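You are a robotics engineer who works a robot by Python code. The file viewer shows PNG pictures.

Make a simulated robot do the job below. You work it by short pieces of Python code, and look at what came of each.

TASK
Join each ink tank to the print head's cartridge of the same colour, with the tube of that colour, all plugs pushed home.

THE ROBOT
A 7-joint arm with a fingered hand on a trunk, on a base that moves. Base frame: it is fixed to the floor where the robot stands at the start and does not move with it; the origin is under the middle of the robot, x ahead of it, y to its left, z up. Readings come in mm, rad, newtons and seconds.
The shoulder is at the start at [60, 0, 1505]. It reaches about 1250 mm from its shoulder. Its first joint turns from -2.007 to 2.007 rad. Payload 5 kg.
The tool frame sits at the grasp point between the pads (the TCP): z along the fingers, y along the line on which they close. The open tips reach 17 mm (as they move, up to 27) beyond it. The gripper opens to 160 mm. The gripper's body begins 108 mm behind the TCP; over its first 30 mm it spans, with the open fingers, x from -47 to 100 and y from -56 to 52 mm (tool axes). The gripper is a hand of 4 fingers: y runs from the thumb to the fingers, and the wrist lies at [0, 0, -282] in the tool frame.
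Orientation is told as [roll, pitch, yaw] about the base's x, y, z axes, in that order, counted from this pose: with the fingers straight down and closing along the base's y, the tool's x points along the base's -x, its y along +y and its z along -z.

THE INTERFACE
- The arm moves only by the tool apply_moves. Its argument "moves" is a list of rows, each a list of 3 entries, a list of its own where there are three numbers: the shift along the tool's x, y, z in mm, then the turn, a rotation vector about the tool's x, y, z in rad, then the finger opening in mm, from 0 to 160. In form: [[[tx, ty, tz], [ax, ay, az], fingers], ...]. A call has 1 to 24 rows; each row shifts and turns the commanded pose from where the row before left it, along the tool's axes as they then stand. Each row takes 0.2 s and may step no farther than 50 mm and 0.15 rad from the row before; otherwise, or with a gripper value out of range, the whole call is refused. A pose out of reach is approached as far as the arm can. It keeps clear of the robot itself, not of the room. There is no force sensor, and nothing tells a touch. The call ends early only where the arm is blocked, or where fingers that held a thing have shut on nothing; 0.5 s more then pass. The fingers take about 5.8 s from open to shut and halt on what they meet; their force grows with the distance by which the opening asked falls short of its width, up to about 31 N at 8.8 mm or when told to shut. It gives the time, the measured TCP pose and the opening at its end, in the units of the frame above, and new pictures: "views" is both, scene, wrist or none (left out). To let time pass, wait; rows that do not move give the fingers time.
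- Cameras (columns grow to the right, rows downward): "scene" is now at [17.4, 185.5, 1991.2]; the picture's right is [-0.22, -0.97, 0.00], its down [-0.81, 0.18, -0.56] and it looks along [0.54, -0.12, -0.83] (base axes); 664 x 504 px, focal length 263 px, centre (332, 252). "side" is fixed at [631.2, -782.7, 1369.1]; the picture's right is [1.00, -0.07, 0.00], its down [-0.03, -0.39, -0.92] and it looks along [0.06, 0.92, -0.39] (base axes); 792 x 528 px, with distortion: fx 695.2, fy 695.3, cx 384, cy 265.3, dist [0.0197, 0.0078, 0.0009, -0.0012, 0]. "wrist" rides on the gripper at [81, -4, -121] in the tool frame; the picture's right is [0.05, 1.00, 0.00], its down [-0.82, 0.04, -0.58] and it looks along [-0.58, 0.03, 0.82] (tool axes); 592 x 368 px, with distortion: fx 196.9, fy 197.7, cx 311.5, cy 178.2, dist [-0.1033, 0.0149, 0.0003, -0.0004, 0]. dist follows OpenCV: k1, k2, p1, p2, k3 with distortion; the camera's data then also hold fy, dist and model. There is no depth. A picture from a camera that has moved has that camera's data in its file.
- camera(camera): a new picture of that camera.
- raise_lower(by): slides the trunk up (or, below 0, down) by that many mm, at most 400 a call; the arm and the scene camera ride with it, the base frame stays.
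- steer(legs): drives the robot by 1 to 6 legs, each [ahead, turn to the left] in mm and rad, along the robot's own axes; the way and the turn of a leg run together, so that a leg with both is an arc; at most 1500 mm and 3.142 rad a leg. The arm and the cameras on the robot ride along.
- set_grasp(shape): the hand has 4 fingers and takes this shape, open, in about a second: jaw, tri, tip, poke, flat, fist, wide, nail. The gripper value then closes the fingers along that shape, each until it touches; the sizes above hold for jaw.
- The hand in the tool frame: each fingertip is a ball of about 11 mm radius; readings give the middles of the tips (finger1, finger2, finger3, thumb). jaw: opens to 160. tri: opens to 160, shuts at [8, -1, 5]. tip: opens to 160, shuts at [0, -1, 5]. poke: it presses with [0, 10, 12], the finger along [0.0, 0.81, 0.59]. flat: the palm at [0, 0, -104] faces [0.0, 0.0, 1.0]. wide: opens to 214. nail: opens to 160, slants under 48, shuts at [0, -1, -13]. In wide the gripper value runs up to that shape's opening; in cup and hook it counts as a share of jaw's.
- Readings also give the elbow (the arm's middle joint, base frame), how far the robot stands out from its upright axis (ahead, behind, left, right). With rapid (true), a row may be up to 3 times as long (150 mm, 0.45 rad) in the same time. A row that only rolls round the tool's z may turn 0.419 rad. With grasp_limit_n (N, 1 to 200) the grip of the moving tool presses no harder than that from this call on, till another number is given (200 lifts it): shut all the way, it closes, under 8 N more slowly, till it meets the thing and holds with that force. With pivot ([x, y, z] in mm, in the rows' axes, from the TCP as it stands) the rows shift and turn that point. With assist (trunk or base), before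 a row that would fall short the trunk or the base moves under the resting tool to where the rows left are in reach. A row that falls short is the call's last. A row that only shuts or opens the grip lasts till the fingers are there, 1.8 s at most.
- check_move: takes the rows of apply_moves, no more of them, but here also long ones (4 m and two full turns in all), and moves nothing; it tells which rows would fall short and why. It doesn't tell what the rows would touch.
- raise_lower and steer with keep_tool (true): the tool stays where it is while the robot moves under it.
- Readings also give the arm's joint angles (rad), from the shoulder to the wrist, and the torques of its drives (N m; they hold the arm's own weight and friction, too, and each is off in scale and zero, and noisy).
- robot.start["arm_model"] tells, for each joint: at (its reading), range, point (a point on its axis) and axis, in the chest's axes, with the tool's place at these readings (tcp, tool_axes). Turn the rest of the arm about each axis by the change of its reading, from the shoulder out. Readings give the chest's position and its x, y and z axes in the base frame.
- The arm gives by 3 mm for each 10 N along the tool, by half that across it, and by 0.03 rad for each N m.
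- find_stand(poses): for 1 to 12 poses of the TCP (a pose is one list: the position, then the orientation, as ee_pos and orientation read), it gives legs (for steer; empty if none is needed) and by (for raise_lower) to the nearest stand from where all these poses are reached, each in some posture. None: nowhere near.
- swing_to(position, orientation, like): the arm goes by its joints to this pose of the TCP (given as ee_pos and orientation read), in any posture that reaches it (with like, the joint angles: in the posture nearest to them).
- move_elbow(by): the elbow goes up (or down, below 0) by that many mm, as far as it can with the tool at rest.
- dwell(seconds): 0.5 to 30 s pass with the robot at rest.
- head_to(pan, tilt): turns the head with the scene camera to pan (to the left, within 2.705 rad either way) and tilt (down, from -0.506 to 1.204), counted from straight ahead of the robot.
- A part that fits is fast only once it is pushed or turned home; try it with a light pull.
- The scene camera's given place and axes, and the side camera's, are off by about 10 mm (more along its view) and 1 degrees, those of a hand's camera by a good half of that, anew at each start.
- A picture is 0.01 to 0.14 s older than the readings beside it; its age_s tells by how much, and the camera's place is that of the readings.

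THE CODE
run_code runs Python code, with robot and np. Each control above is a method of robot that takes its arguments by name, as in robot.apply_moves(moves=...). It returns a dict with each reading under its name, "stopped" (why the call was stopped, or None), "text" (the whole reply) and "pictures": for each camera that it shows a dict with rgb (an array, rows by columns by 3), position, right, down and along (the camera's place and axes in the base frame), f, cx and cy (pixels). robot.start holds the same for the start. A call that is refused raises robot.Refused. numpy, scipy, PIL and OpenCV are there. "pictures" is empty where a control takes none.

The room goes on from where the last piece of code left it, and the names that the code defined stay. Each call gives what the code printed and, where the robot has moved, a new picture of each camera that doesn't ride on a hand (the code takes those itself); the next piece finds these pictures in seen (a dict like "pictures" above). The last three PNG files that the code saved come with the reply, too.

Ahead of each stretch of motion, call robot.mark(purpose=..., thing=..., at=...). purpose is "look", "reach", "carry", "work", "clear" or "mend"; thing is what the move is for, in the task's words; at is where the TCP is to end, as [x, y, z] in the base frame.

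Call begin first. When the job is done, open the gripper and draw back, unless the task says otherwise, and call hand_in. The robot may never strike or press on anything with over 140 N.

Request:
begin()

```text
The code runs in /workdir/runs/start0.
time_s: 0.0
ee_pos: [512.4, -316.8, 1209.9]
orientation: [0.001, 0.0, 0.0]
gripper_width: 160.0
shape: jaw
fingertips: [[29.8, 89.5, 6.8], [-0.4, 90.0, 6.3], [-29.6, 90.5, 7.1], [-0.1, -91.7, 4.0]]
joint angles: [0.618, 0.602, 0.009, 2.103, -0.012, 0.436, -2.169]
joint torques: [-0.93, -32.6, -2.62, -9.02, 0.06, 0.26, 0.04]
elbow: [321.2, -185.6, 1890.8]
trunk travel left (down, up): [-860.0, 130.0]
robot x, y, heading: [4.5, 1.4, -0.0]
stands out: [581.0, 310.0, 350.0, 425.0]
chest position: [0.6, -0.6, 1503.9]
chest axes: [[1.0, 0.0, -0.0001], [0.0, 1.0, 0.0001], [0.0001, -0.0001, 1.0]]
head pan, tilt: [-0.225, 0.981]
at 0 s; pictures: scene, side
```

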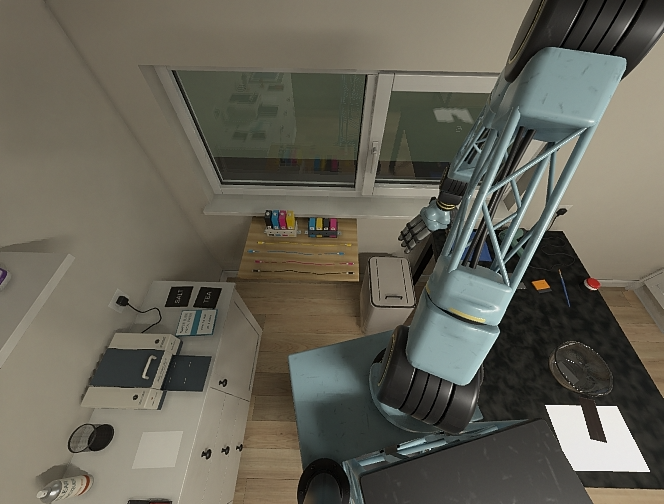

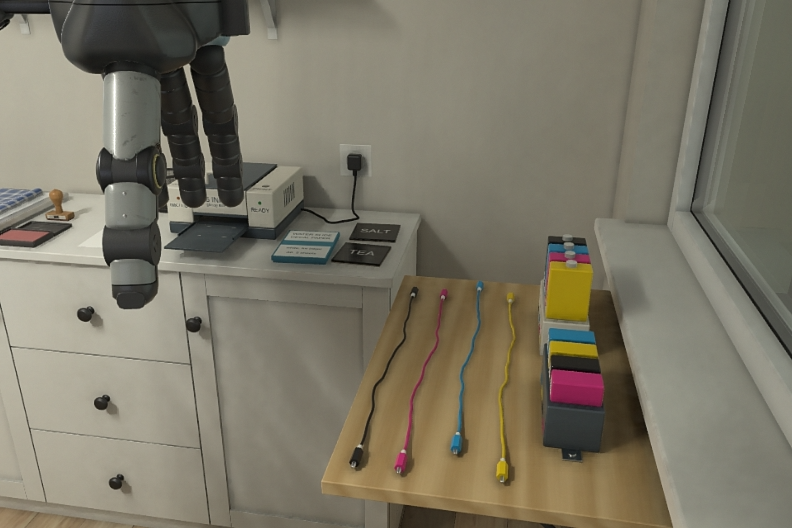

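```python
from PIL import Image
import cv2, json
s=robot.start
for k,v in s.items():
    if k not in('pictures','text'): print(k, v)
for n,p in s['pictures'].items():
    print(n,{k:(v if k!='rgb' else v.shape) for k,v in p.items()})
def crop(p,box,sc,name):
    im=Image.fromarray(p['rgb'] if isinstance(p,dict) else p).crop(box)
    im=im.resize((im.width*sc,im.height*sc),Image.BICUBIC); im.save(name)
crop(s['pictures']['scene'],(225,190,385,300),7,'a.png')
crop(s['pictures']['side'],(310,210,680,528),3,'b.png')
w=robot.camera(camera='wrist')
print({k:(v if k!='rgb' else v.shape) for k,v in w['pictures']['wrist'].items()})
crop(w['pictures']['wrist'],(0,0,592,368),2,'c.png')
```

```text
stopped None
time_s 0.0
ee_pos [512.4, -316.8, 1209.9]
orientation [0.001, 0.0, 0.0]
gripper_width 160.0
shape jaw
fingertips [[29.8, 89.5, 6.8], [-0.4, 90.0, 6.3], [-29.6, 90.5, 7.1], [-0.1, -91.7, 4.0]]
joint angles [0.618, 0.602, 0.009, 2.103, -0.012, 0.436, -2.169]
joint torques [-0.93, -32.6, -2.62, -9.02, 0.06, 0.26, 0.04]
elbow [321.2, -185.6, 1890.8]
trunk travel left (down, up) [-860.0, 130.0]
robot x, y, heading [4.5, 1.4, -0.0]
stands out [581.0, 310.0, 350.0, 425.0]
chest position [0.6, -0.6, 1503.9]
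chest axes [[1.0, 0.0, -0.0001], [0.0, 1.0, 0.0001], [0.0001, -0.0001, 1.0]]
head pan, tilt [-0.225, 0.981]
arm_model {'at': [0.61802, 0.60231, 0.00908, 2.10242, -0.01274, 0.43651, -2.16997], 'range': [[-1.95477, 1.95477], [-0.31416, 2.70526], [-2.56563, 2.56563], [0.03491, 2.56563], [-2.86234, 2.86234], [-2.00713, 2.00713], [-3.00197, 3.00197]], 'point': [[59.9, 0.1, -99.9], [59.9, 0.1, 0.1], [129.0, -49.1, 123.5], [319.6, -184.1, 387.0], [403.2, -241.8, 271.6], [512.6, -316.6, -12.3], [512.6, -316.6, -82.3]], 'axis': [[0.0001, -0.0001, -1.0], [0.5794, 0.815, 0.0], [0.4618, -0.3283, 0.824], [0.5733, 0.8194, 0.0052], [0.3493, -0.2387, -0.9061], [0.5637, 0.8259, -0.0002], [0.0002, -0.0004, -1.0]], 'slides': [False, False, False, False, False, False, False], 'tcp': [512.7, -316.7, -294.0], 'tool_axes': [[-1.0, -0.0003, -0.0002], [-0.0003, 1.0, -0.0004], [0.0002, -0.0004, -1.0]]}
scene {'position': array([  17.4,  185.5, 1991.2]), 'right': array([-0.2224, -0.975 ,  0.    ]), 'down': array([-0.8099,  0.1848, -0.5567]), 'along': array([ 0.5428, -0.1238, -0.8307]), 'f': 262.7, 'cx': 332.0, 'cy': 252.0, 'age_s': 0.032, 'rgb': (504, 664, 3)}
wrist {'position': array([ 431.3, -322.2, 1331. ]), 'right': array([-5.130e-02,  9.986e-01,  4.000e-04]), 'down': array([0.8153, 0.0417, 0.5777]), 'along': array([ 0.5769,  0.0301, -0.8163]), 'f': 196.9, 'cx': 311.5, 'cy': 178.2, 'fy': 197.7, 'dist': array([-0.1033,  0.0149,  0.0003, -0.0004,  0.    ]), 'model': 'radial', 'age_s': 0.022, 'rgb': (368, 592, 3)}
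side {'position': array([ 631.2, -782.7, 1369.1]), 'right': array([ 0.9977, -0.068 ,  0.    ]), 'down': array([-0.0264, -0.3873, -0.9216]), 'along': array([ 0.0627,  0.9194, -0.3882]), 'f': 695.2, 'cx': 384.0, 'cy': 265.3, 'fy': 695.3, 'dist': array([ 0.0197,  0.0078,  0.0009, -0.0012,  0.    ]), 'model': 'radial', 'age_s': 0.095, 'rgb': (528, 792, 3)}
{'position': array([ 431.3, -322.2, 1331. ]), 'right': array([-5.130e-02,  9.986e-01,  4.000e-04]), 'down': array([0.8153, 0.0417, 0.5777]), 'along': array([ 0.5769,  0.0301, -0.8163]), 'f': 196.9, 'cx': 311.5, 'cy': 178.2, 'fy': 197.7, 'dist': array([-0.1033,  0.0149,  0.0003, -0.0004,  0.    ]), 'model': 'radial', 'age_s': 0.022, 'rgb': (368, 592, 3)}
at 0 s; pictures: a.png, b.png, c.png
```

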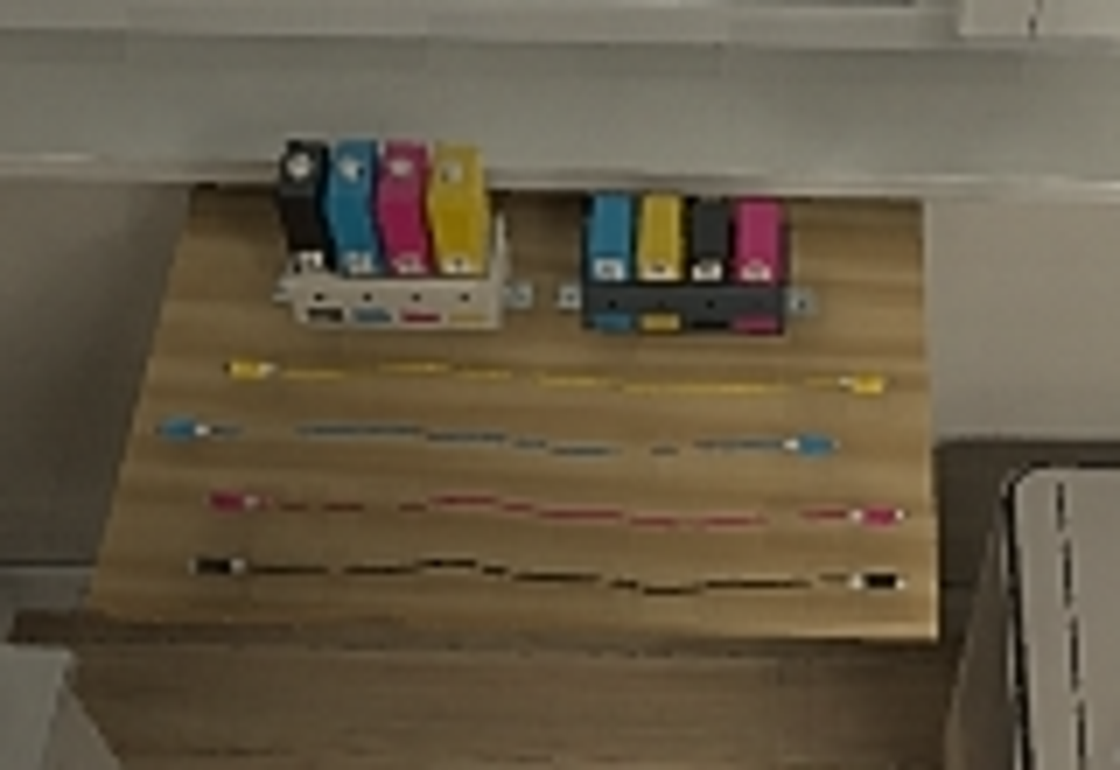

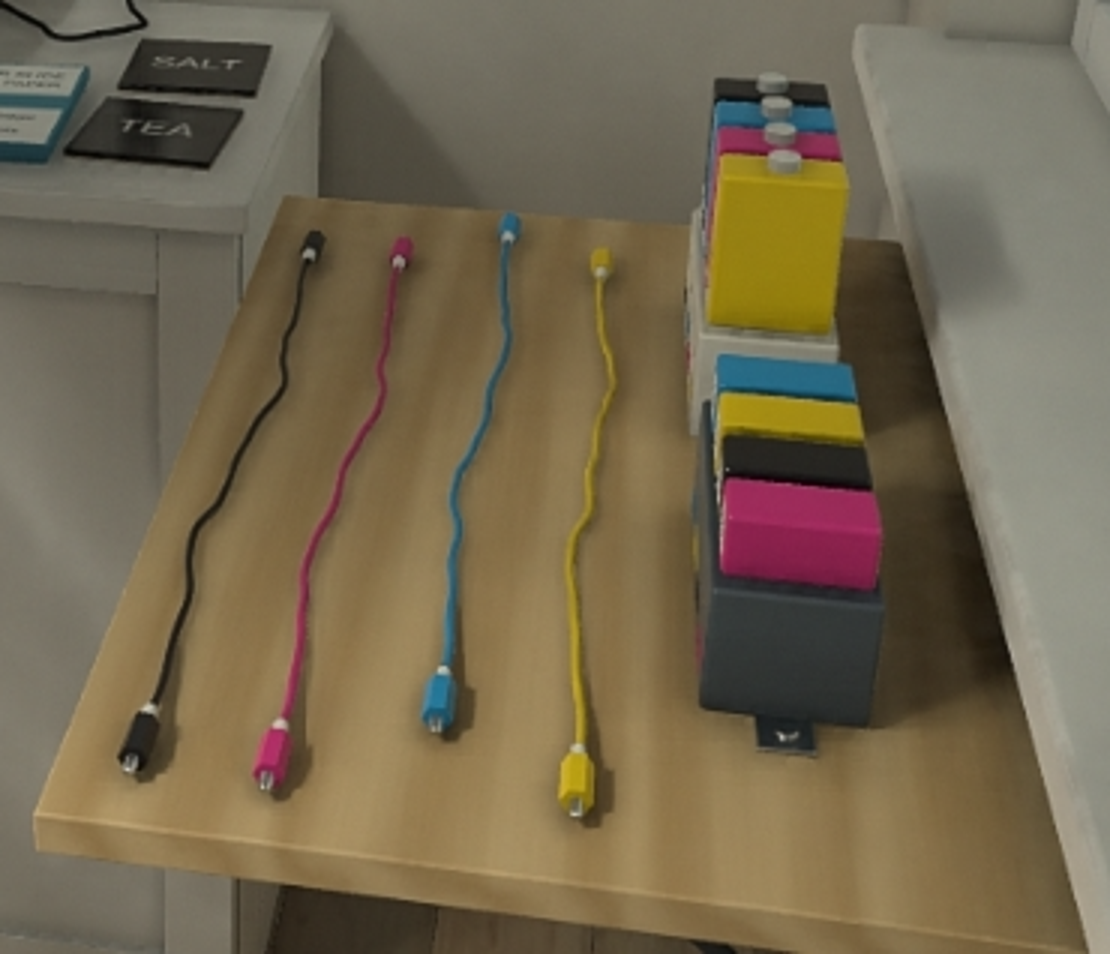

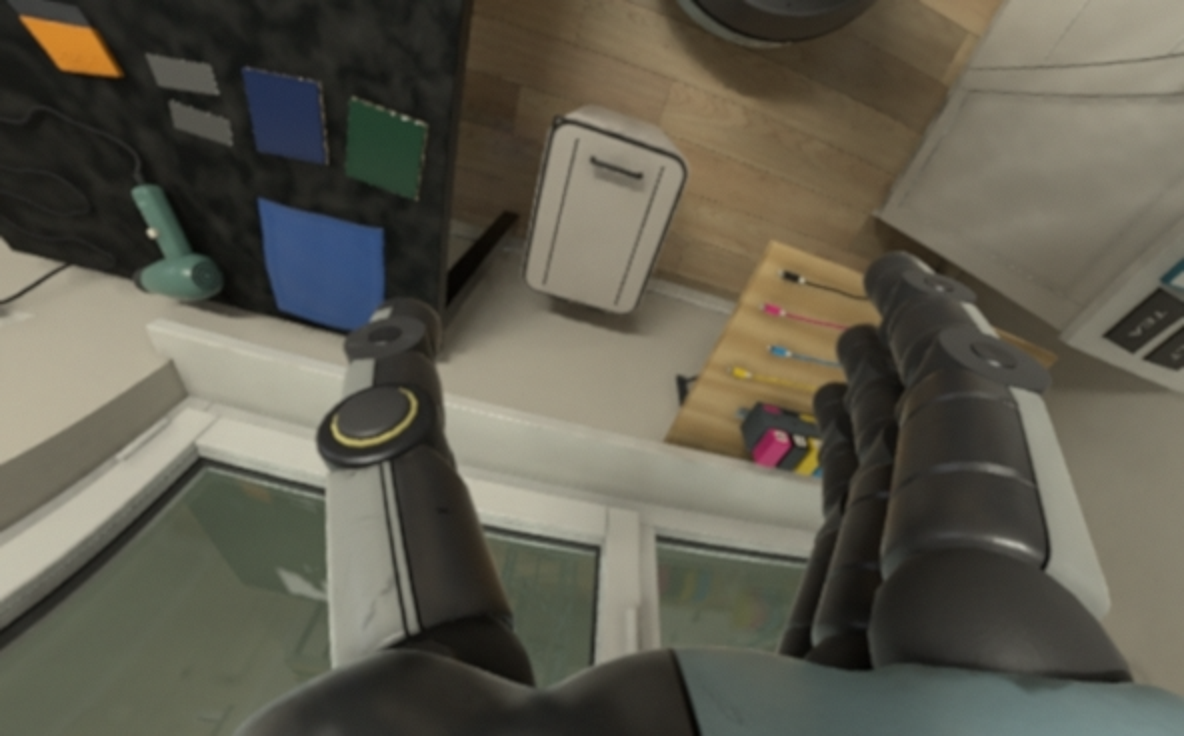

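```python
from scipy.spatial.transform import Rotation as Rot
np.set_printoptions(precision=3,suppress=True,linewidth=160)
def KD(p):
    K=np.array([[p['f'],0,p['cx']],[0,p.get('fy',p['f']),p['cy']],[0,0,1.]])
    return K,np.array(p.get('dist',np.zeros(5)),float)
def Rc(p):
    R=np.array([p['right'],p['down'],p['along']],float).T
    u,_,vt=np.linalg.svd(R); return u@vt
def ray(p,uv):
    K,D=KD(p)
    n=cv2.undistortPointsIter(np.array([[uv]],float),K,D,None,None,(3,100,1e-9))[0,0]
    d=Rc(p)@np.array([n[0],n[1],1]); return np.array(p['position'],float),d/np.linalg.norm(d)
def proj(p,X):
    K,D=KD(p); X=np.atleast_2d(np.array(X,float))
    Xc=(X-p['position'])@Rc(p)
    return cv2.projectPoints(Xc,np.zeros(3),np.zeros(3),K,D)[0][:,0].squeeze()
def tri(obs):
    A=np.zeros((3,3));b=np.zeros(3);rs=[ray(p,uv) for p,uv in obs]
    for o,d in rs:
        M=np.eye(3)-np.outer(d,d);A+=M;b+=M@o
    X=np.linalg.solve(A,b)
    return X,[float(np.linalg.norm(np.cross(X-o,d))) for o,d in rs]
def onplane(p,uv,z,ax=2):
    o,d=ray(p,uv); return o+d*(z-o[ax])/d[ax]
sc0=s['pictures']['scene'];sd0=s['pictures']['side'];w0=w['pictures']['wrist']
A=lambda x,y:(225+(x+.5)/7-.5,190+(y+.5)/7-.5)
B=lambda x,y:(310+(x+.5)/3-.5,210+(y+.5)/3-.5)
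pts={'kR':((878,581),(139,737)),'mR':((879,516),(272,752)),'cR':((815,445),(438,698)),'yR':((868,384),(576,777)),
'kL':((214,566),(313,243)),'mL':((228,500),(402,250)),'cL':((178,429),(510,225)),'yL':((246,369),(601,261)),
'tabFR':((937,637),(35,812)),'tabFL':((85,620),(285,197)),'capY':((452,168),(785,157)),'capK':((297,162),(772,80)),'screwR':((802,301),(787,735)),
'headFRbot':((783,333),(700,708)),'magtopFR':((781,256),(726,515))}
for k,(a,b) in pts.items(): print(k,*tri([(sc0,A(*a)),(sd0,B(*b))]))
```

```text
kR [646.972 -54.863 800.555] [2.292091402720269, 2.2920914027200583]
mR [701.797 -69.87  801.062] [1.462331279305133, 1.4623312793054593]
cR [776.808 -38.149 800.18 ] [0.5222255734197584, 0.5222255734198324]
yR [825.058 -93.373 799.422] [0.0012539466625363792, 0.0012539466628086124]
kL [770.452 423.737 804.494] [1.0388119612271058, 1.0388119612271725]
mL [826.072 409.612 804.533] [0.7958621508424694, 0.7958621508426087]
cL [901.782 443.46  803.896] [1.4229591827366008, 1.4229591827368184]
yL [948.944 387.653 802.899] [1.3283625472049505, 1.3283625472048328]
tabFR [600.867 -86.748 788.61 ] [0.12640490348382039, 0.126404903483981]
tabFL [758.765 523.366 790.82 ] [5.16413723877845, 5.164137238778163]
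capY [989.107 196.988 951.036] [2.454393026142542, 2.4543930261424727]
capK [1019.042  310.515  951.576] [1.2149032669302935, 1.21490326693045]
screwR [924.21  -63.549 792.01 ] [0.4954184615303374, 0.495418461530252]
headFRbot [893.909 -40.759 791.453] [1.1526009645423037, 1.1526009645422919]
magtopFR [896.671 -38.158 888.393] [0.39406131795863125, 0.39406131795877863]
at 0 s; pictures: none, as the robot has not moved
```

```python
ims=[robot.camera(camera='side')['pictures']['side']['rgb'].astype(float) for i in range(6)]
sdm=np.mean(ims,0).astype(np.uint8)
crop(sdm,(340,420,530,495),7,'a.png')
crop(sdm,(80,120,260,320),5,'b.png')
ims=[robot.camera(camera='scene')['pictures']['scene']['rgb'].astype(float) for i in range(6)]
scm=np.mean(ims,0).astype(np.uint8)
crop(scm,(255,203,350,250),12,'c.png')
```

```text
at 0 s; pictures: a.png, b.png, c.png
```

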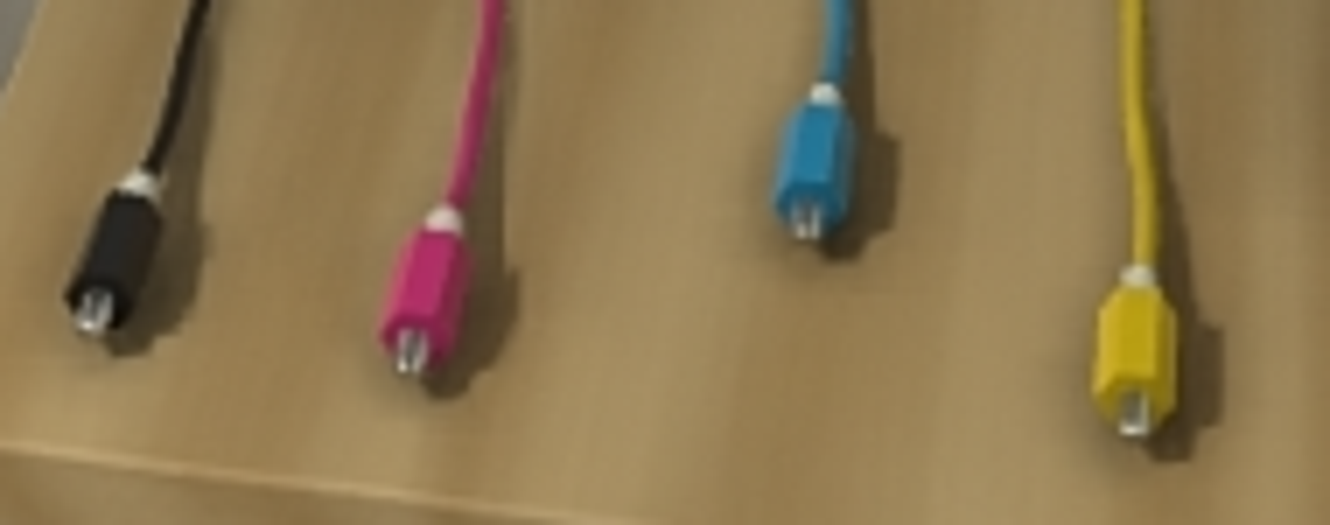

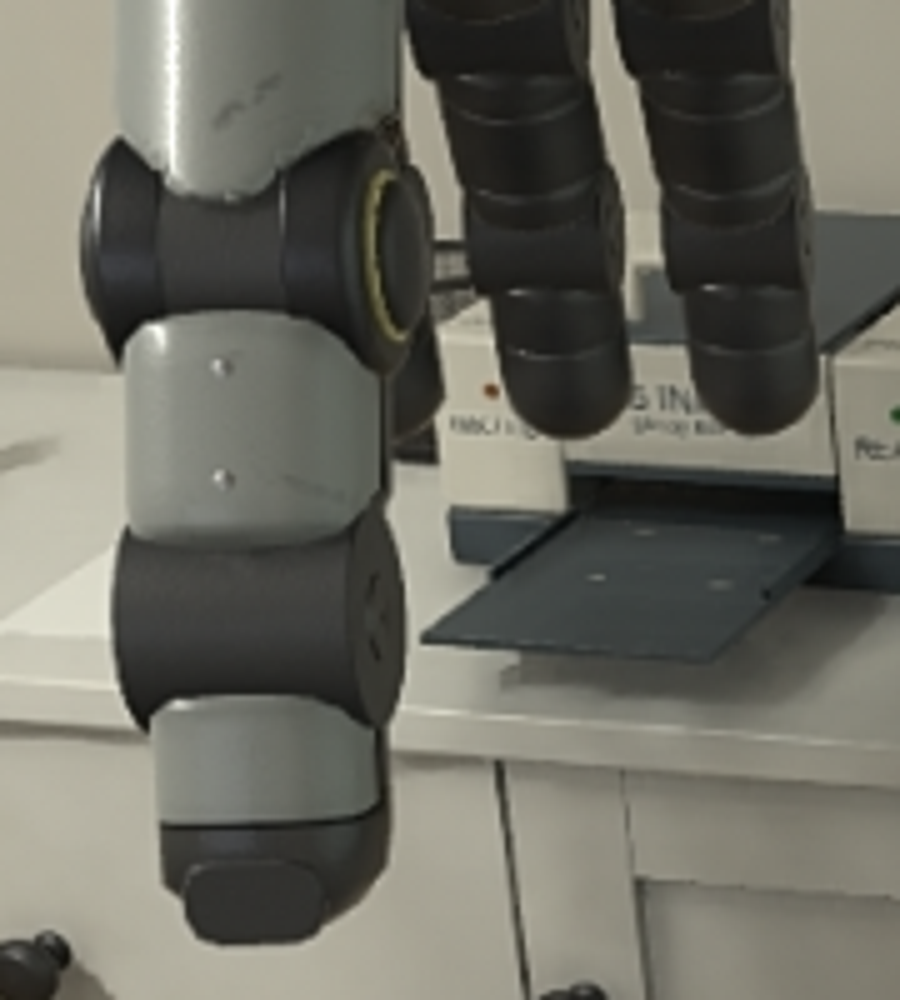

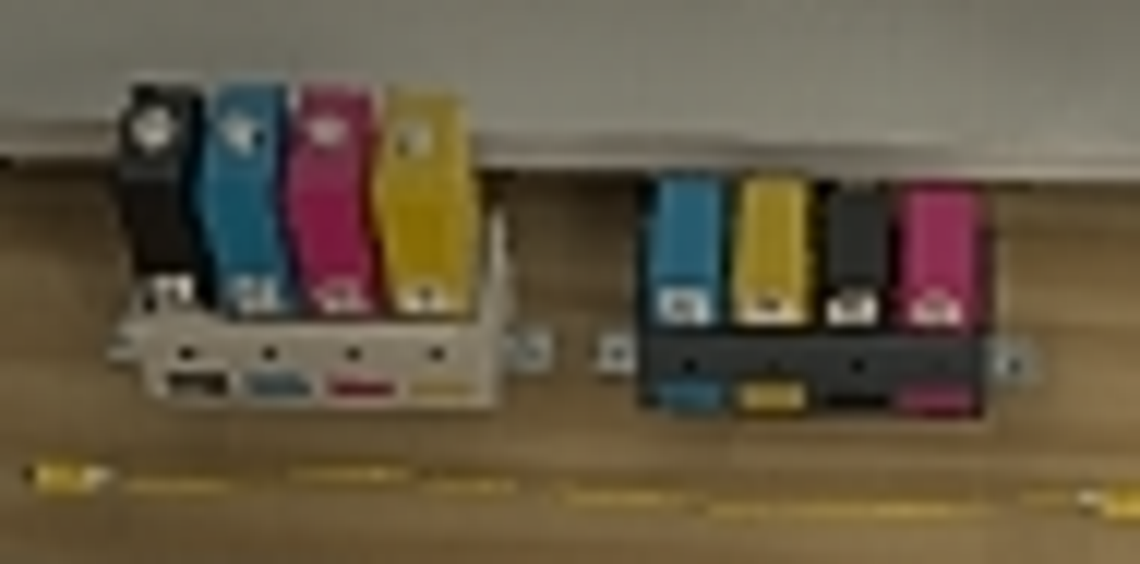

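```python
R0=np.diag([-1.,1,-1])
def R_of(o): return Rot.from_euler('xyz',o).as_matrix()@R0
def o_of(R): return Rot.from_matrix(R@R0.T).as_euler('xyz')
th=np.radians(-14.5)
def Rtool(yaw,tilt,roll=0):
    # tilt>0: fingers lean to point along heading; roll about heading
    return (Rot.from_euler('z',yaw)*Rot.from_euler('x',roll)*Rot.from_euler('y',-tilt)).as_matrix()@R0
am=s['arm_model']
def fk(q):
    Rm=np.eye(3);t=np.zeros(3);P=[]
    for i in range(7):
        a=np.array(am['axis'][i]);a=a/np.linalg.norm(a);p=np.array(am['point'][i])
        P.append(Rm@p+t)
        Ri=Rot.from_rotvec(a*(q[i]-am['at'][i])).as_matrix()
        t=Rm@(p-Ri@p)+t;Rm=Rm@Ri
    return Rm@np.array(am['tcp'])+t,Rm@np.array(am['tool_axes']).T,np.array(P)
T=np.radians(25)
poses=[[949,388,797]+list(o_of(Rtool(th+np.pi/2,T))),[902,443,797]+list(o_of(Rtool(th+np.pi/2,T))),[825,-93,797]+list(o_of(Rtool(th-np.pi/2,T))),[647,-55,797]+list(o_of(Rtool(th-np.pi/2,T))),
[970,322,840]+list(o_of(Rtool(th,T))),[885,-15,840]+list(o_of(Rtool(th,T)))]
poses=[[float(x) for x in p] for p in poses]
print(robot.find_stand(poses=poses)['text'])
C=lambda x,y:(255+(x+.5)/12-.5,203+(y+.5)/12-.5)
U=np.array([np.cos(th),np.sin(th),0]);V=np.array([-np.sin(th),np.cos(th),0]);Z=np.array([0,0,1.])
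def tv(X): return np.array([X@U,X@V,X[2]])
for k,(a,b) in pts.items(): print(k,tv(tri([(sc0,A(*a)),(sd0,B(*b))])[0]))
def onface(p,uv,u0):
    o,d=ray(p,uv); return o+d*(u0-o@U)/(d@U)
for c in [(187,353),(268,353),(353,353),(437,353),(689,365),(773,365),(857,365),(941,365)]: print(tv(onface(sc0,C(*c),876)))
```

```text
legs: [[225.0, 0.0]]
by: -100.0
kR [640.101 108.874 800.555]
mR [696.937 108.071 801.062]
cR [761.617 157.563 800.18 ]
yR [822.157 116.179 799.422]
kL [639.816 603.145 804.494]
mL [697.201 603.396 804.533]
cL [762.025 655.123 803.896]
yL [821.658 612.902 802.899]
tabFR [603.448  66.46  788.61 ]
tabFL [603.557 696.675 790.82 ]
capY [908.279 438.366 951.036]
capK [908.836 555.772 951.576]
screwR [910.683 169.879 792.01 ]
headFRbot [875.641 184.357 791.453]
magtopFR [877.664 187.566 888.393]
[876.    558.125 826.839]
[876.    519.779 828.241]
[876.    479.639 829.709]
[876.    440.071 831.156]
[876.    322.532 826.407]
[876.    283.154 827.858]
[876.    243.874 829.305]
[876.    204.691 830.749]
at 0 s; pictures: scene, side
```

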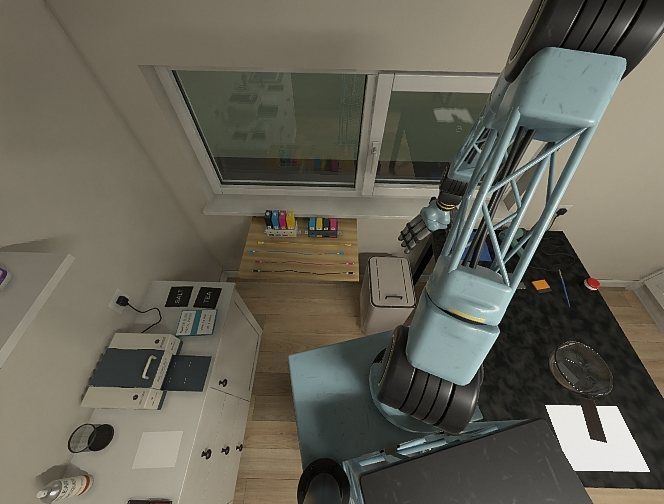

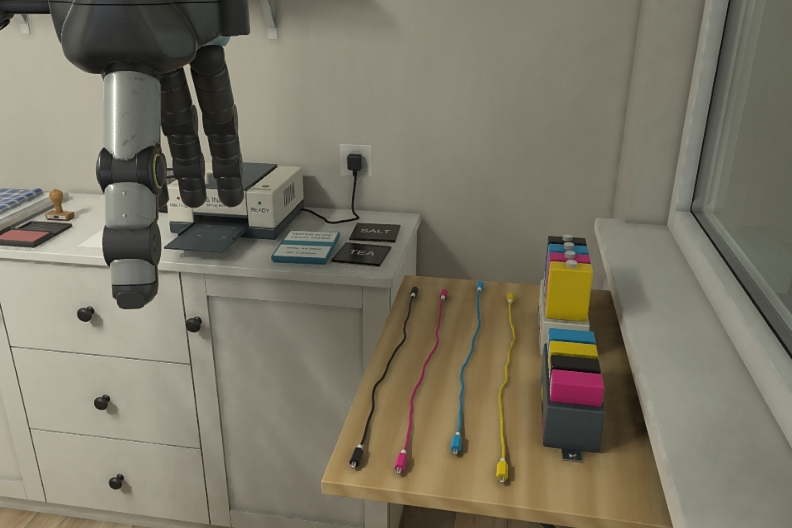

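```python
for uv in [(345,8),(365,21),(385,23),(410,17),(432,3)]: print('base',onplane(w0,uv,100),onplane(w0,uv,250))
for a,b in [((369,258),(312,156)),((409,259),(263,137)),((415,305),(279,60)),((371,306),(344,82))]:
    print('bin',*tri([(sc0,a),(w0,b)]))
for uv in [(365,334),(262,330),(248,420),(234,500)]: print('floor',onplane(sc0,uv,0))
print('sill',tv(tri([(sc0,(203,212)),(sd0,(595,220))])[0]))
print('blacktable',tri([(sc0,(541,285)),(w0,(35,22))]))
print([onplane(w0,uv,750) for uv in [(235,5),(222,170)]])
```

```text
base [ 251.772 -162.22   100.   ] [ 273.648 -181.714  250.   ]
base [300.051 -52.085 100.   ] [316.044 -84.999 250.   ]
base [298.815  54.298 100.   ] [314.959   8.421 250.   ]
base [257.239 180.787 100.   ] [278.449 119.497 250.   ]
base [182.132 280.628 100.   ] [212.494 207.172 250.   ]
bin [ 934.625 -293.212  419.296] [1.3031336224695478, 1.3031336224698085]
bin [ 793.908 -512.749  535.591] [8.098181580126338, 8.098181580126358]
bin [ 489.641 -430.29   533.077] [8.063627290341714, 8.063627290341874]
bin [ 557.946 -183.23   488.923] [5.435822151674586, 5.435822151674683]
floor [ 536.836 -188.364    0.   ]
floor [740.252 567.046   0.   ]
floor [178.404 699.118   0.   ]
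floor [-186.421  793.806    0.   ]
sill [1002.414  970.679  844.48 ]
blacktable (array([  380.099, -1012.104,   769.467]), [7.1318789307276695, 7.1318789307278845])
[array([ 349.906, -507.784,  750.   ]), array([ 822.397, -623.08 ,  750.   ])]
at 0 s; pictures: none, as the robot has not moved
```

```python
robot.mark(purpose='reach',thing='yellow tube plug',at=[825,-93,800])
r=robot.set_grasp(shape='nail');print(r['text'])
def snap(cam,n=4):
    ps=[robot.camera(camera=cam)['pictures'][cam] for i in range(n)]
    p=dict(ps[-1]);p['rgb']=np.mean([q['rgb'].astype(float) for q in ps],0).round().astype(np.uint8);return p
w1=snap('wrist');sd1=snap('side')
crop(w1,(0,0,592,368),2,'a.png');crop(sd1,(0,0,330,330),3,'b.png')
```

```text
time_s: 0.9
ee_pos: [512.4, -316.8, 1209.9]
orientation: [0.001, 0.0, 0.0]
gripper_width: 160.0
shape: nail
fingertips: [[29.7, 124.3, -14.2], [-0.4, 90.0, 6.3], [-30.0, 123.8, -13.6], [-0.1, -93.4, 4.4]]
joint angles: [0.618, 0.602, 0.009, 2.103, -0.012, 0.436, -2.169]
joint torques: [-1.21, -32.64, -2.65, -8.94, 0.12, 0.3, 0.01]
elbow: [321.2, -185.6, 1890.8]
trunk travel left (down, up): [-860.0, 130.0]
robot x, y, heading: [4.5, 1.4, -0.0]
stands out: [581.0, 310.0, 350.0, 425.0]
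chest position: [0.6, -0.6, 1503.9]
chest axes: [[1.0, 0.0, -0.0001], [0.0, 1.0, 0.0001], [0.0001, -0.0001, 1.0]]
head pan, tilt: [-0.225, 0.981]
at 1 s; pictures: scene, side, a.png, b.png
```

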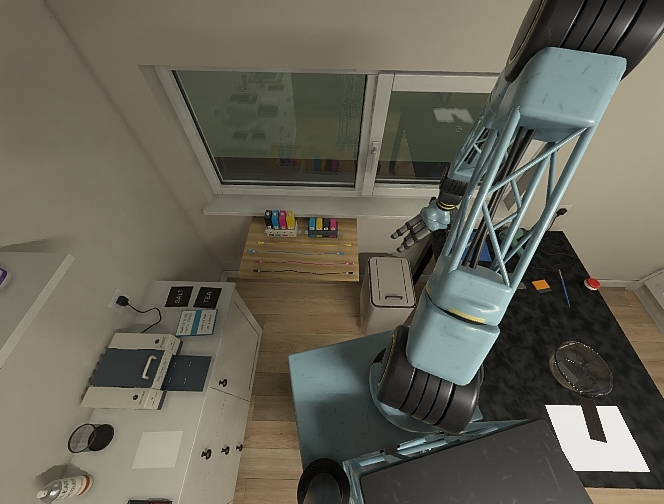

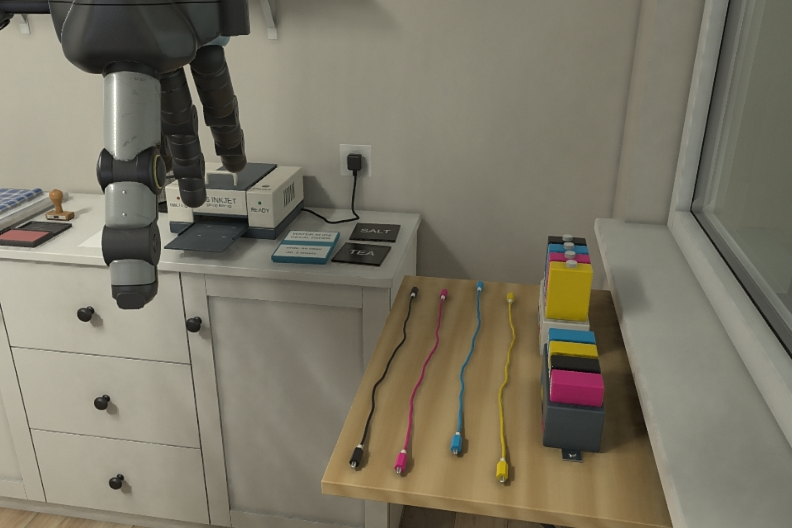

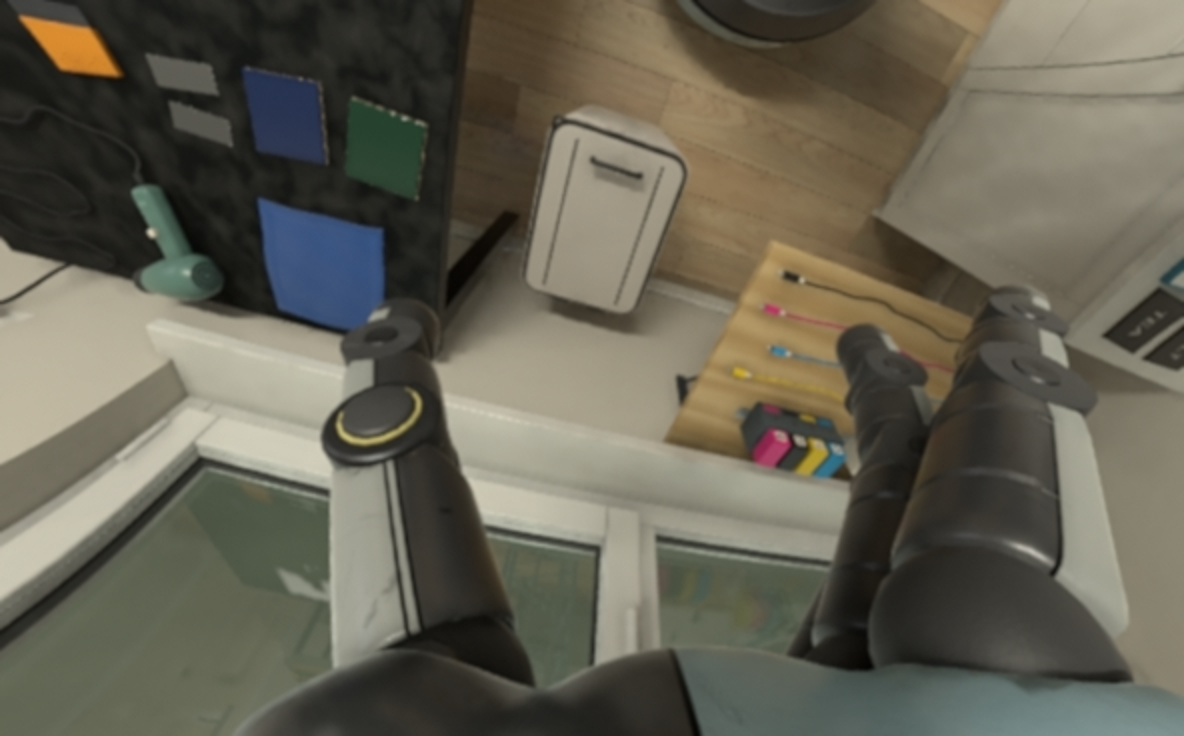

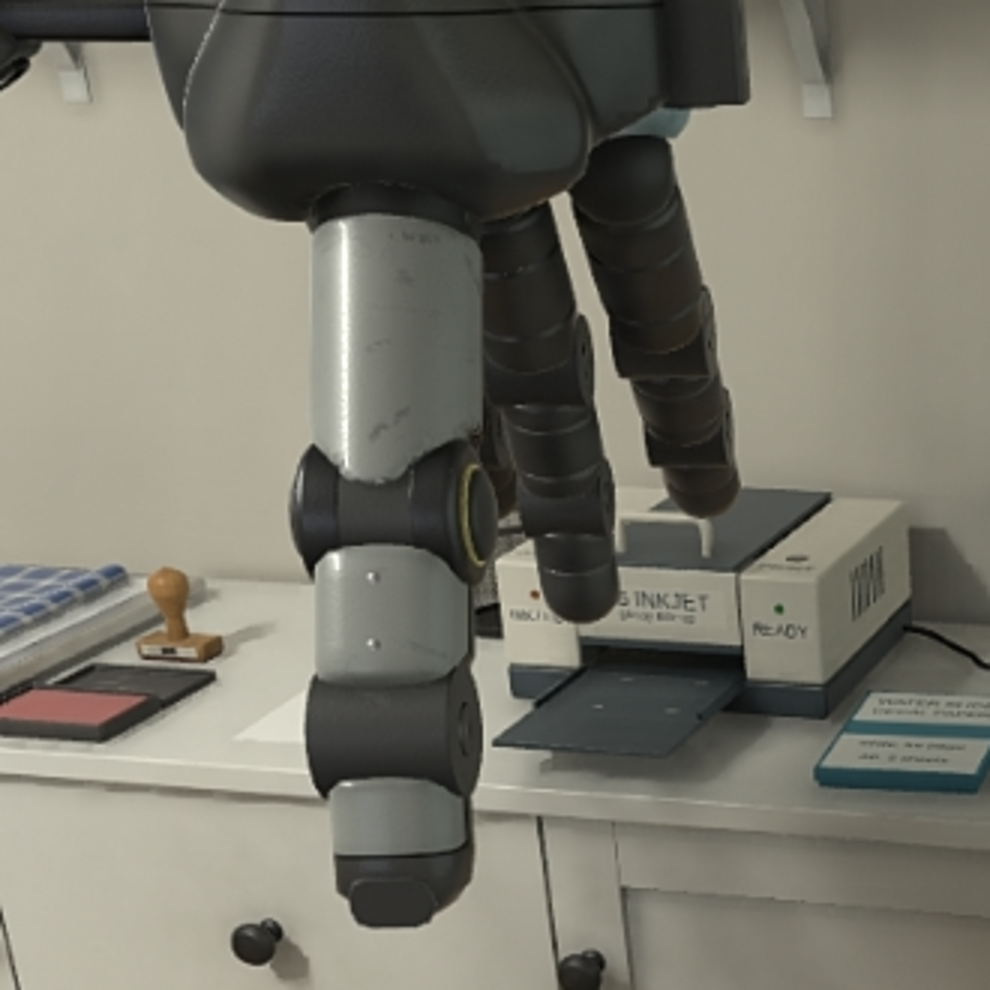

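```python
from scipy.optimize import least_squares
rng_=np.array(am['range'])
def W(u,v,z): return u*U+v*V+z*Z
def Rplug(head,a,roll=0,cfg='A',skew=0):
    """tool rotation; head: heading of plug nose (rad, base), a tilt, roll>0 lifts idle fingers, skew>0 takes the idle fingers back"""
    sg=1 if cfg=='A' else -1
    R=(Rot.from_euler('z',head)*Rot.from_euler('x',sg*roll)*Rot.from_euler('z',sg*skew)*Rot.from_euler('y',-a)).as_matrix()@R0
    return R if cfg=='A' else R@np.diag([-1.,-1,1])
def ik(p,R,chest,q3,q0):
    def f(x):
        q=np.r_[x[:2],q3,x[2:]];t,Rm,_=fk(q)
        return np.r_[(t+chest-p)/300,Rot.from_matrix(Rm@R.T).as_rotvec()]
    r=least_squares(f,np.r_[q0[:2],q0[3:]]);q=np.r_[r.x[:2],q3,r.x[2:]]
    return q,r.cost
d=np.radians
for chest in [np.array([150,0,1254.]),np.array([180,0,1404.])]:
  print(chest)
  for nm,p,R in [('gYL',W(822,610,800),Rplug(th+np.pi/2,d(28))),('gCL',W(762,652,800),Rplug(th+np.pi/2,d(20))),('iK',W(858,558,830),Rplug(th,d(28))),
     ('gYR',W(822,119,800),Rplug(th-np.pi/2,d(20),0,'B')),('gKR',W(650,130,800),Rplug(th-np.pi/2-.3,d(35),0,'B')),('iY',W(858,283,830),Rplug(th,d(20),d(30),'B')),('iK',W(858,243,830),Rplug(th,d(40),d(10),'B'))]:
    for q3 in (-0.8,0,0.8):
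        q,c=ik(p,R,chest,q3,np.array([0,1,0,1.3,0,.8,-2.5]));print(nm,q,'BAD' if c>1e-6 else '',(fk(q)[2][3]+chest).round())
```

```text
[ 150.    0. 1254.]
gYL [-0.841  1.351 -0.8    1.443  1.746  1.009 -3.602]  [ 562.  348. 1334.]
gYL [-0.349  1.149  0.     1.443  1.026  0.47  -3.454]  [ 655.  162. 1419.]
gYL [ 0.144  1.351  0.8    1.443 -0.855  0.41  -2.084]  [ 703.  -40. 1334.]
gCL [-0.972  1.324 -0.8    1.453  1.585  0.912 -3.393]  [ 512.  389. 1347.]
gCL [-0.48   1.124  0.     1.453  0.688  0.412 -3.023]  [ 626.  216. 1431.]
gCL [ 0.013  1.324  0.8    1.453 -1.045  0.529 -1.78 ]  [ 702.   25. 1347.]
iK [-1.035  1.277 -0.8    1.547  1.126  0.362 -1.528]  [ 485.  403. 1370.]
iK [-0.516  1.07   0.     1.547  2.002 -0.367 -2.893]  [ 609.  226. 1456.]
iK [ 0.004  1.278  0.8    1.547  1.362 -0.925 -2.791]  [ 697.   29. 1370.]
gYR [-0.602  1.242 -0.8    1.794  0.846  0.599 -3.467]  [ 625.  248. 1387.]
gYR [-0.004  1.007  0.     1.794 -0.695  0.542 -2.248]  [ 655.    2. 1485.]
gYR [ 0.594  1.242  0.8    1.794 -1.461  1.107 -1.846]  [ 627. -244. 1387.]
gKR [-0.866  1.285 -0.8    2.006  0.668  0.679 -2.897]  [ 549.  351. 1366.]
gKR [-0.185  1.011  0.     2.006 -0.719  0.7   -1.714]  [ 648.   82. 1483.]
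gKR [ 0.496  1.285  0.8    2.006 -1.382  1.34  -1.297]  [ 653. -205. 1366.]
iY [-0.899  1.269 -0.8    1.716 -2.787 -0.431 -1.195]  [ 537.  361. 1374.]
iY [-0.323  1.039  0.     1.716 -1.124  0.699 -3.231]  [ 639.  144. 1470.]
iY [ 0.253  1.269  0.8    1.716 -1.699  1.308 -3.117]  [ 688.  -91. 1374.]
iK [-0.89   1.254 -0.8    2.067 -0.256 -0.411 -3.558]  [ 539.  356. 1381.]
iK [-0.195  0.978  0.     2.067 -2.413  0.642 -1.936]  [ 640.   85. 1497.]
iK [ 0.499  1.254  0.8    2.067 -2.368  1.162 -2.612]  [ 649. -204. 1381.]
[ 180.    0. 1404.]
gYL [-0.863  1.601 -0.8    1.345  1.981  0.992 -3.683]  [ 587.  358. 1359.]
gYL [-0.363  1.385  0.     1.345  1.304  0.409 -3.747]  [ 706.  177. 1454.]
gYL [ 0.136  1.601  0.8    1.345 -1.16   0.342 -1.941]  [ 738.  -37. 1359.]
gCL [-0.999  1.573 -0.8    1.361  1.832  0.886 -3.478]  [ 536.  403. 1373.]
gCL [-0.499  1.358  0.     1.362 -2.173 -0.308 -0.163]  [ 676.  238. 1467.]
gCL [ 0.001  1.573  0.8    1.361 -1.349  0.472 -1.626]  [ 739.   30. 1373.]
iK [-1.07   1.536 -0.8    1.462  1.514  0.325 -1.718]  [ 507.  424. 1391.]
iK [-0.537  1.307  0.     1.462  1.61  -0.34  -2.455]  [ 664.  252. 1492.]
iK [-0.004  1.536  0.8    1.462  1.109 -0.948 -2.669]  [ 740.   33. 1391.]
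gYR [-0.641  1.544 -0.8    1.704  1.233  0.583 -3.643]  [ 659.  274. 1387.]
gYR [-0.004  1.268  0.     1.704 -0.934  0.424 -1.979]  [ 729.    2. 1512.]
gYR [ 0.633  1.544  0.8    1.704 -1.745  1.147 -1.745]  [ 661. -271. 1387.]
gKR [-0.954  1.643 -0.8    1.878  1.102  0.723 -3.072]  [ 552.  387. 1338.]
gKR [-0.196  1.306  0.     1.878 -0.869  0.583 -1.514]  [ 724.   96. 1493.]
gKR [ 0.563  1.643  0.8    1.878 -1.682  1.44  -1.217]  [ 676. -238. 1338.]
iY [-0.943  1.556 -0.8    1.621 -2.43  -0.375 -1.326]  [ 558.  386. 1381.]
iY [-0.338  1.295  0.     1.621 -1.3    0.647 -2.988]  [ 704.  163. 1499.]
iY [ 0.267  1.557  0.8    1.621 -1.936  1.349 -3.027]  [ 730. -102. 1381.]
iK [-0.99   1.63  -0.8    1.942 -0.173 -0.503 -3.301]  [ 538.  398. 1345.]
iK [-0.207  1.281  0.     1.942 -2.53   0.782 -1.767]  [ 720.  101. 1505.]
iK [ 0.577  1.63   0.8    1.942 -2.647  1.304 -2.668]  [ 673. -245. 1345.]
at 1 s; pictures: none, as the robot has not moved
```

```python
def canon(q):
    q=q.copy()
    if q[5]<0: q[4]+=np.pi;q[5]*=-1;q[6]+=np.pi
    q[4]=(q[4]+np.pi)%(2*np.pi)-np.pi;q[6]=(q[6]+np.pi)%(2*np.pi)-np.pi;return q
for chest in [np.array([150,0,1104.]),np.array([120,0,954.])]:
  print(chest)
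  for nm,p,R in [('gYL',W(822,610,800),Rplug(th+np.pi/2,d(28))),('gCL',W(762,652,800),Rplug(th+np.pi/2,d(20))),('iK',W(858,558,830),Rplug(th,d(28))),
     ('gYR',W(822,119,800),Rplug(th-np.pi/2,d(20),0,'B')),('gKR',W(650,130,800),Rplug(th-np.pi/2-.3,d(20),0,'A')),('iY',W(858,283,830),Rplug(th,d(20),d(30),'B')),('iY0',W(858,283,830),Rplug(th,d(30),d(10),'B')),('iK',W(858,243,830),Rplug(th,d(20),d(30),'A'))]:
    for q3 in (-0.6,0,0.6):
        q,c=ik(p,R,chest,q3,np.array([0,1,0,1.3,0,.8,-2.5]));print(nm,canon(q),'BAD' if c>1e-6 else '',(fk(q)[2][3]+chest).round())
```

```text
[ 150.    0. 1104.]
gYL [-0.736  1.014 -0.6    1.53   1.362  0.879  2.817]  [ 554.  279. 1338.]
gYL [-0.349  0.915  0.     1.53   0.818  0.559  3.067]  [ 606.  144. 1374.]
gYL [ 0.038  1.014  0.6    1.53  -0.176  0.439 -2.494]  [ 653.    8. 1338.]
gCL [-0.866  0.991 -0.6    1.53   1.164  0.806  3.073]  [ 512.  317. 1348.]
gCL [-0.48   0.893  0.     1.53   0.518  0.539 -2.833]  [ 579.  192. 1383.]
gCL [-0.093  0.991  0.6    1.53  -0.442  0.525 -2.128]  [ 643.   65. 1348.]
iK [-0.919  0.935 -0.6    1.613  0.302  0.362 -0.968]  [ 486.  322. 1372.]
iK [-0.516  0.837  0.     1.613 -0.822  0.461 -0.097]  [ 558.  197. 1406.]
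iK [-0.112  0.936  0.6    1.613 -1.368  0.777  0.18 ]  [ 627.   72. 1372.]
gYR [-0.457  0.848 -0.6    1.868  0.173  0.625 -3.023]  [ 578.  154. 1407.]
gYR [-0.004  0.746  0.     1.868 -0.543  0.695 -2.434]  [ 581.    2. 1441.]
gYR [ 0.45   0.849  0.6    1.868 -1.03   0.955 -2.085]  [ 579. -151. 1407.]
gKR [-0.6    0.706 -0.6    2.218  0.189  0.534  0.459]  [ 513.  178. 1461.]
gKR [-0.089  0.608  0.     2.218 -0.512  0.593  1.109]  [ 529.   29. 1489.]
gKR [ 0.421  0.706  0.6    2.218 -0.961  0.83   1.504]  [ 540. -121. 1461.]
iY [-0.763  0.889 -0.6    1.793 -0.314  0.565  2.355]  [ 523.  266. 1391.]
iY [-0.323  0.786  0.     1.793 -0.959  0.788  2.828]  [ 574.  122. 1426.]
iY [ 0.117  0.889  0.6    1.793 -1.337  1.124  3.011]  [ 620.  -24. 1391.]
iY0 [-0.715  0.772 -0.6    2.025 -0.139  0.07   2.251]  [ 508.  227. 1437.]
iY0 [-0.235  0.672  0.     2.025 -1.485  0.377 -2.872]  [ 545.   80. 1468.]
iY0 [ 0.246  0.773  0.6    2.025 -1.677  0.733 -2.879]  [ 579.  -67. 1437.]
iK [-0.34   0.774 -0.6    2.076  1.785  0.807 -2.861]  [ 571.  102. 1436.]
iK [ 0.15   0.671  0.     2.075  1.677  0.45  -2.958]  [ 550.  -51. 1468.]
iK [ 0.639  0.774  0.6    2.075  1.536  0.088 -3.007]  [ 525. -204. 1436.]
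[120.   0. 954.]
gYL [-0.7    0.855 -0.6    1.42   1.1    0.985  3.069]  [ 501.  239. 1255.]
gYL [-0.336  0.772  0.     1.42   0.604  0.759 -2.958]  [ 538.  125. 1282.]
gYL [ 0.029  0.855  0.6    1.42  -0.059  0.677 -2.519]  [ 580.   13. 1255.]
gCL [-0.826  0.836 -0.6    1.414  0.905  0.952 -2.981]  [ 465.  274. 1262.]
gCL [-0.462  0.754  0.     1.414  0.378  0.775 -2.672]  [ 514.  166. 1288.]
gCL [-0.097  0.836  0.6    1.414 -0.255  0.757 -2.249]  [ 570.   63. 1262.]
iK [-0.88   0.774 -0.6    1.494  0.14   0.597 -0.916]  [ 437.  273. 1286.]
iK [-0.496  0.694  0.     1.494 -0.55   0.658 -0.431]  [ 490.  168. 1310.]
iK [-0.112  0.774  0.6    1.494 -1.057  0.867 -0.141]  [ 549.   66. 1286.]
gYR [-0.442  0.65  -0.6    1.76   0.008  0.888 -2.961]  [ 489.  120. 1330.]
gYR [-0.004  0.571  0.     1.76  -0.42   0.947 -2.614]  [ 486.    1. 1351.]
gYR [ 0.435  0.65   0.6    1.76  -0.776  1.106 -2.342]  [ 490. -117. 1330.]
gKR [-0.59   0.43  -0.6    2.12  -0.073  0.852  0.618]  [ 393.  114. 1393.]
gKR [-0.084  0.368  0.     2.12  -0.359  0.899  0.897]  [ 399.   19. 1404.]
gKR [ 0.422  0.431  0.6    2.12  -0.604  1.001  1.135]  [ 410.  -76. 1393.]
iY [-0.733  0.698 -0.6    1.69  -0.344  0.801  2.229]  [ 455.  215. 1314.]
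iY [-0.309  0.616  0.     1.69  -0.788  0.958  2.547]  [ 488.   99. 1336.]
iY [ 0.115  0.698  0.6    1.69  -1.118  1.196  2.738]  [ 528.  -16. 1314.]
iY0 [-0.694  0.546 -0.6    1.92  -0.218  0.356  2.193]  [ 418.  167. 1362.]
iY0 [-0.223  0.473  0.     1.92  -0.872  0.494  2.73 ]  [ 439.   59. 1379.]
iY0 [ 0.247  0.546  0.6    1.92  -1.221  0.717  2.956]  [ 467.  -47. 1362.]
iK [-0.338  0.531 -0.6    1.979  1.354  0.747 -2.436]  [ 455.   71. 1367.]
iK [ 0.142  0.459  0.     1.978  1.082  0.508 -2.287]  [ 437.  -37. 1383.]
iK [ 0.622  0.531  0.6    1.978  0.526  0.32  -1.845]  [ 424. -145. 1367.]
at 1 s; pictures: none, as the robot has not moved
```

```python
robot.mark(purpose='reach',thing='yellow tube, left plug',at=[948,385,800])
r=robot.steer(legs=[[120,0]]);print(r['stopped'],r['ee_pos'],r['chest position'])
r=robot.raise_lower(by=-400,keep_tool=True);print(r['stopped'],r['ee_pos'],r['chest position'])
r=robot.set_grasp(shape='tip');print(r['text'])
```

```text
None [631.3, -318.0, 1209.8] [120.2, 0.1, 1503.7]
None [631.3, -318.0, 1210.3] [120.7, -0.7, 1107.2]
time_s: 10.1
ee_pos: [631.1, -318.0, 1210.1]
orientation: [0.001, 0.0, -0.002]
gripper_width: 160.0
shape: tip
fingertips: [[30.1, 123.1, -13.6], [0.0, 89.3, 6.0], [-30.0, 122.9, -12.7], [-0.1, -93.4, 4.4]]
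joint angles: [0.616, 0.119, 0.007, 1.775, -0.002, 1.248, -2.18]
joint torques: [-1.37, -22.09, -2.67, -16.37, 0.11, 0.25, 0.04]
elbow: [263.6, -59.8, 1597.0]
trunk travel left (down, up): [-460.0, 530.0]
robot x, y, heading: [121.2, -0.8, 0.0]
stands out: [575.0, 310.0, 350.0, 425.0]
chest position: [120.6, -0.7, 1107.1]
chest axes: [[1.0, -0.0016, -0.0001], [0.0016, 1.0, 0.0], [0.0001, 0.0, 1.0]]
head pan, tilt: [-0.225, 0.981]
at 10 s; pictures: scene, side
```

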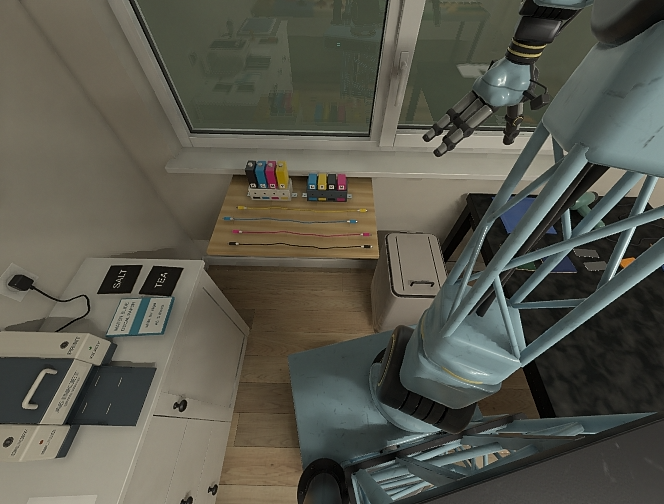

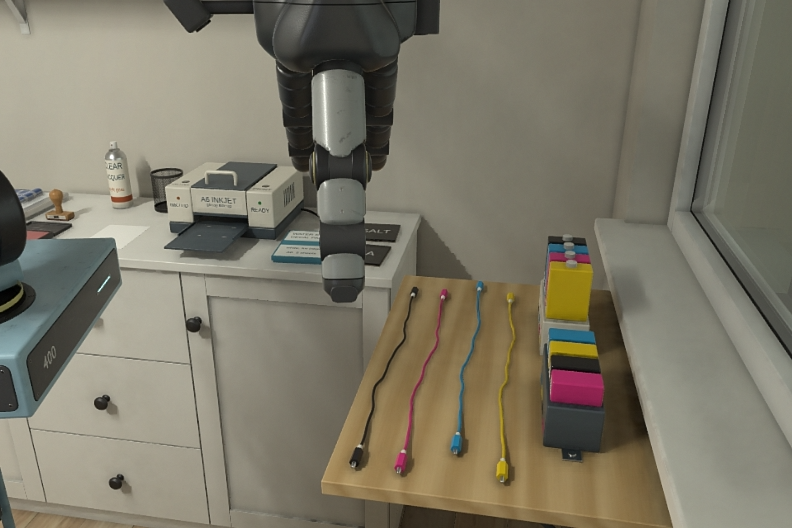

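```python
from scipy.spatial.transform import Slerp
cmdP=np.array(r['ee_pos']);cmdR=R_of(r['orientation']);cmdG=160.;last=r
shots={}
def shoot(name,cams=('wrist','side'),n=4):
    o={c:snap(c,n) for c in cams};o['P']=np.array(last['ee_pos']);o['R']=R_of(last['orientation']);o['tips']=np.array(last['fingertips']);o['g']=last['gripper_width']
    shots[name]=o;return o
def rows_for(wps,step=40,rstep=0.13,P=None,R=None,G=None):
    P=cmdP.copy() if P is None else P;R=cmdR.copy() if R is None else R;G=cmdG if G is None else G;rows=[];poses=[]
    for wp in wps:
        p1,R1,g1=wp[:3];st=wp[3] if len(wp)>3 else step
        R1=R if R1 is None else R1;g1=G if g1 is None else g1
        rv=Rot.from_matrix(R.T@R1).as_rotvec()
        n=max(1,int(np.ceil(max(np.linalg.norm(p1-P)/st,np.linalg.norm(rv)/rstep)-1e-6)))
        dp=(p1-P)/n;g0=G
        for i in range(n):
            G=g0+(g1-g0)*(i+1)/n
            rows.append([[float(x) for x in R.T@dp],[float(x) for x in rv/n],float(G)])
            P=P+dp;R=R@Rot.from_rotvec(rv/n).as_matrix();poses.append((P,R,G))
    return rows,poses
def status(r):
    P=np.array(r['ee_pos']);R=R_of(r['orientation'])
    print('t',r['time_s'],'stop',r['stopped'],'uvz',tv(P).round(1),'err',tv(P-cmdP).round(1),'roterr(deg uvz)',np.degrees(tv(Rot.from_matrix(R@cmdR.T).as_rotvec())).round(2),'g',r['gripper_width'],'\n  q',r['joint angles'],'tips',r['fingertips'][1],r['fingertips'][3],'tau',r['joint torques'])
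def go(wps,step=40,rstep=0.13,check=True,**kw):
    global cmdP,cmdR,cmdG,last
    rows,poses=rows_for(wps,step,rstep)
    for i in range(0,len(rows),24):
        rr=rows[i:i+24]
        r=robot.apply_moves(moves=rr,**kw);last=r
        cmdP,cmdR,cmdG=poses[i+len(rr)-1]
        status(r)
        if r['stopped']: print(r['text']);break
    return r
def chk(wps,**kw):
    rows,_=rows_for(wps,**kw);print(len(rows),'rows');print(robot.check_move(moves=rows[:24])['text'])
shoot('s0',('wrist','side','scene'))
RA=Rplug(th,d(25))
chk([(W(820,262,865),RA,110)])
go([(W(820,262,865),RA,110)])
o=shoot('s1',('wrist','side','scene'))
crop(o['wrist'],(0,0,592,368),2,'a.png')
```

```text
14 rows
every row is in reach
fingertips at the last pose, as now bent (base frame): [[859.0, 176.0, 864.0], [885.0, 135.0, 859.0], [912.0, 162.0, 889.0], [839.0, -42.0, 861.0]]
t 13.3 stop None uvz [821.9 261.2 865. ] err [ 1.9 -0.8  0. ] roterr(deg uvz) [-0.1   0.02  0.07] g 108.5 
  q [-0.344, 0.592, -0.251, 2.054, -0.284, 0.113, -0.885] tips [0.1, 63.6, 6.2] [0.8, -68.0, 4.2] tau [-1.73, -33.25, -4.95, -10.58, -0.02, -0.66, 0.1]
at 13 s; pictures: scene, side, a.png
```

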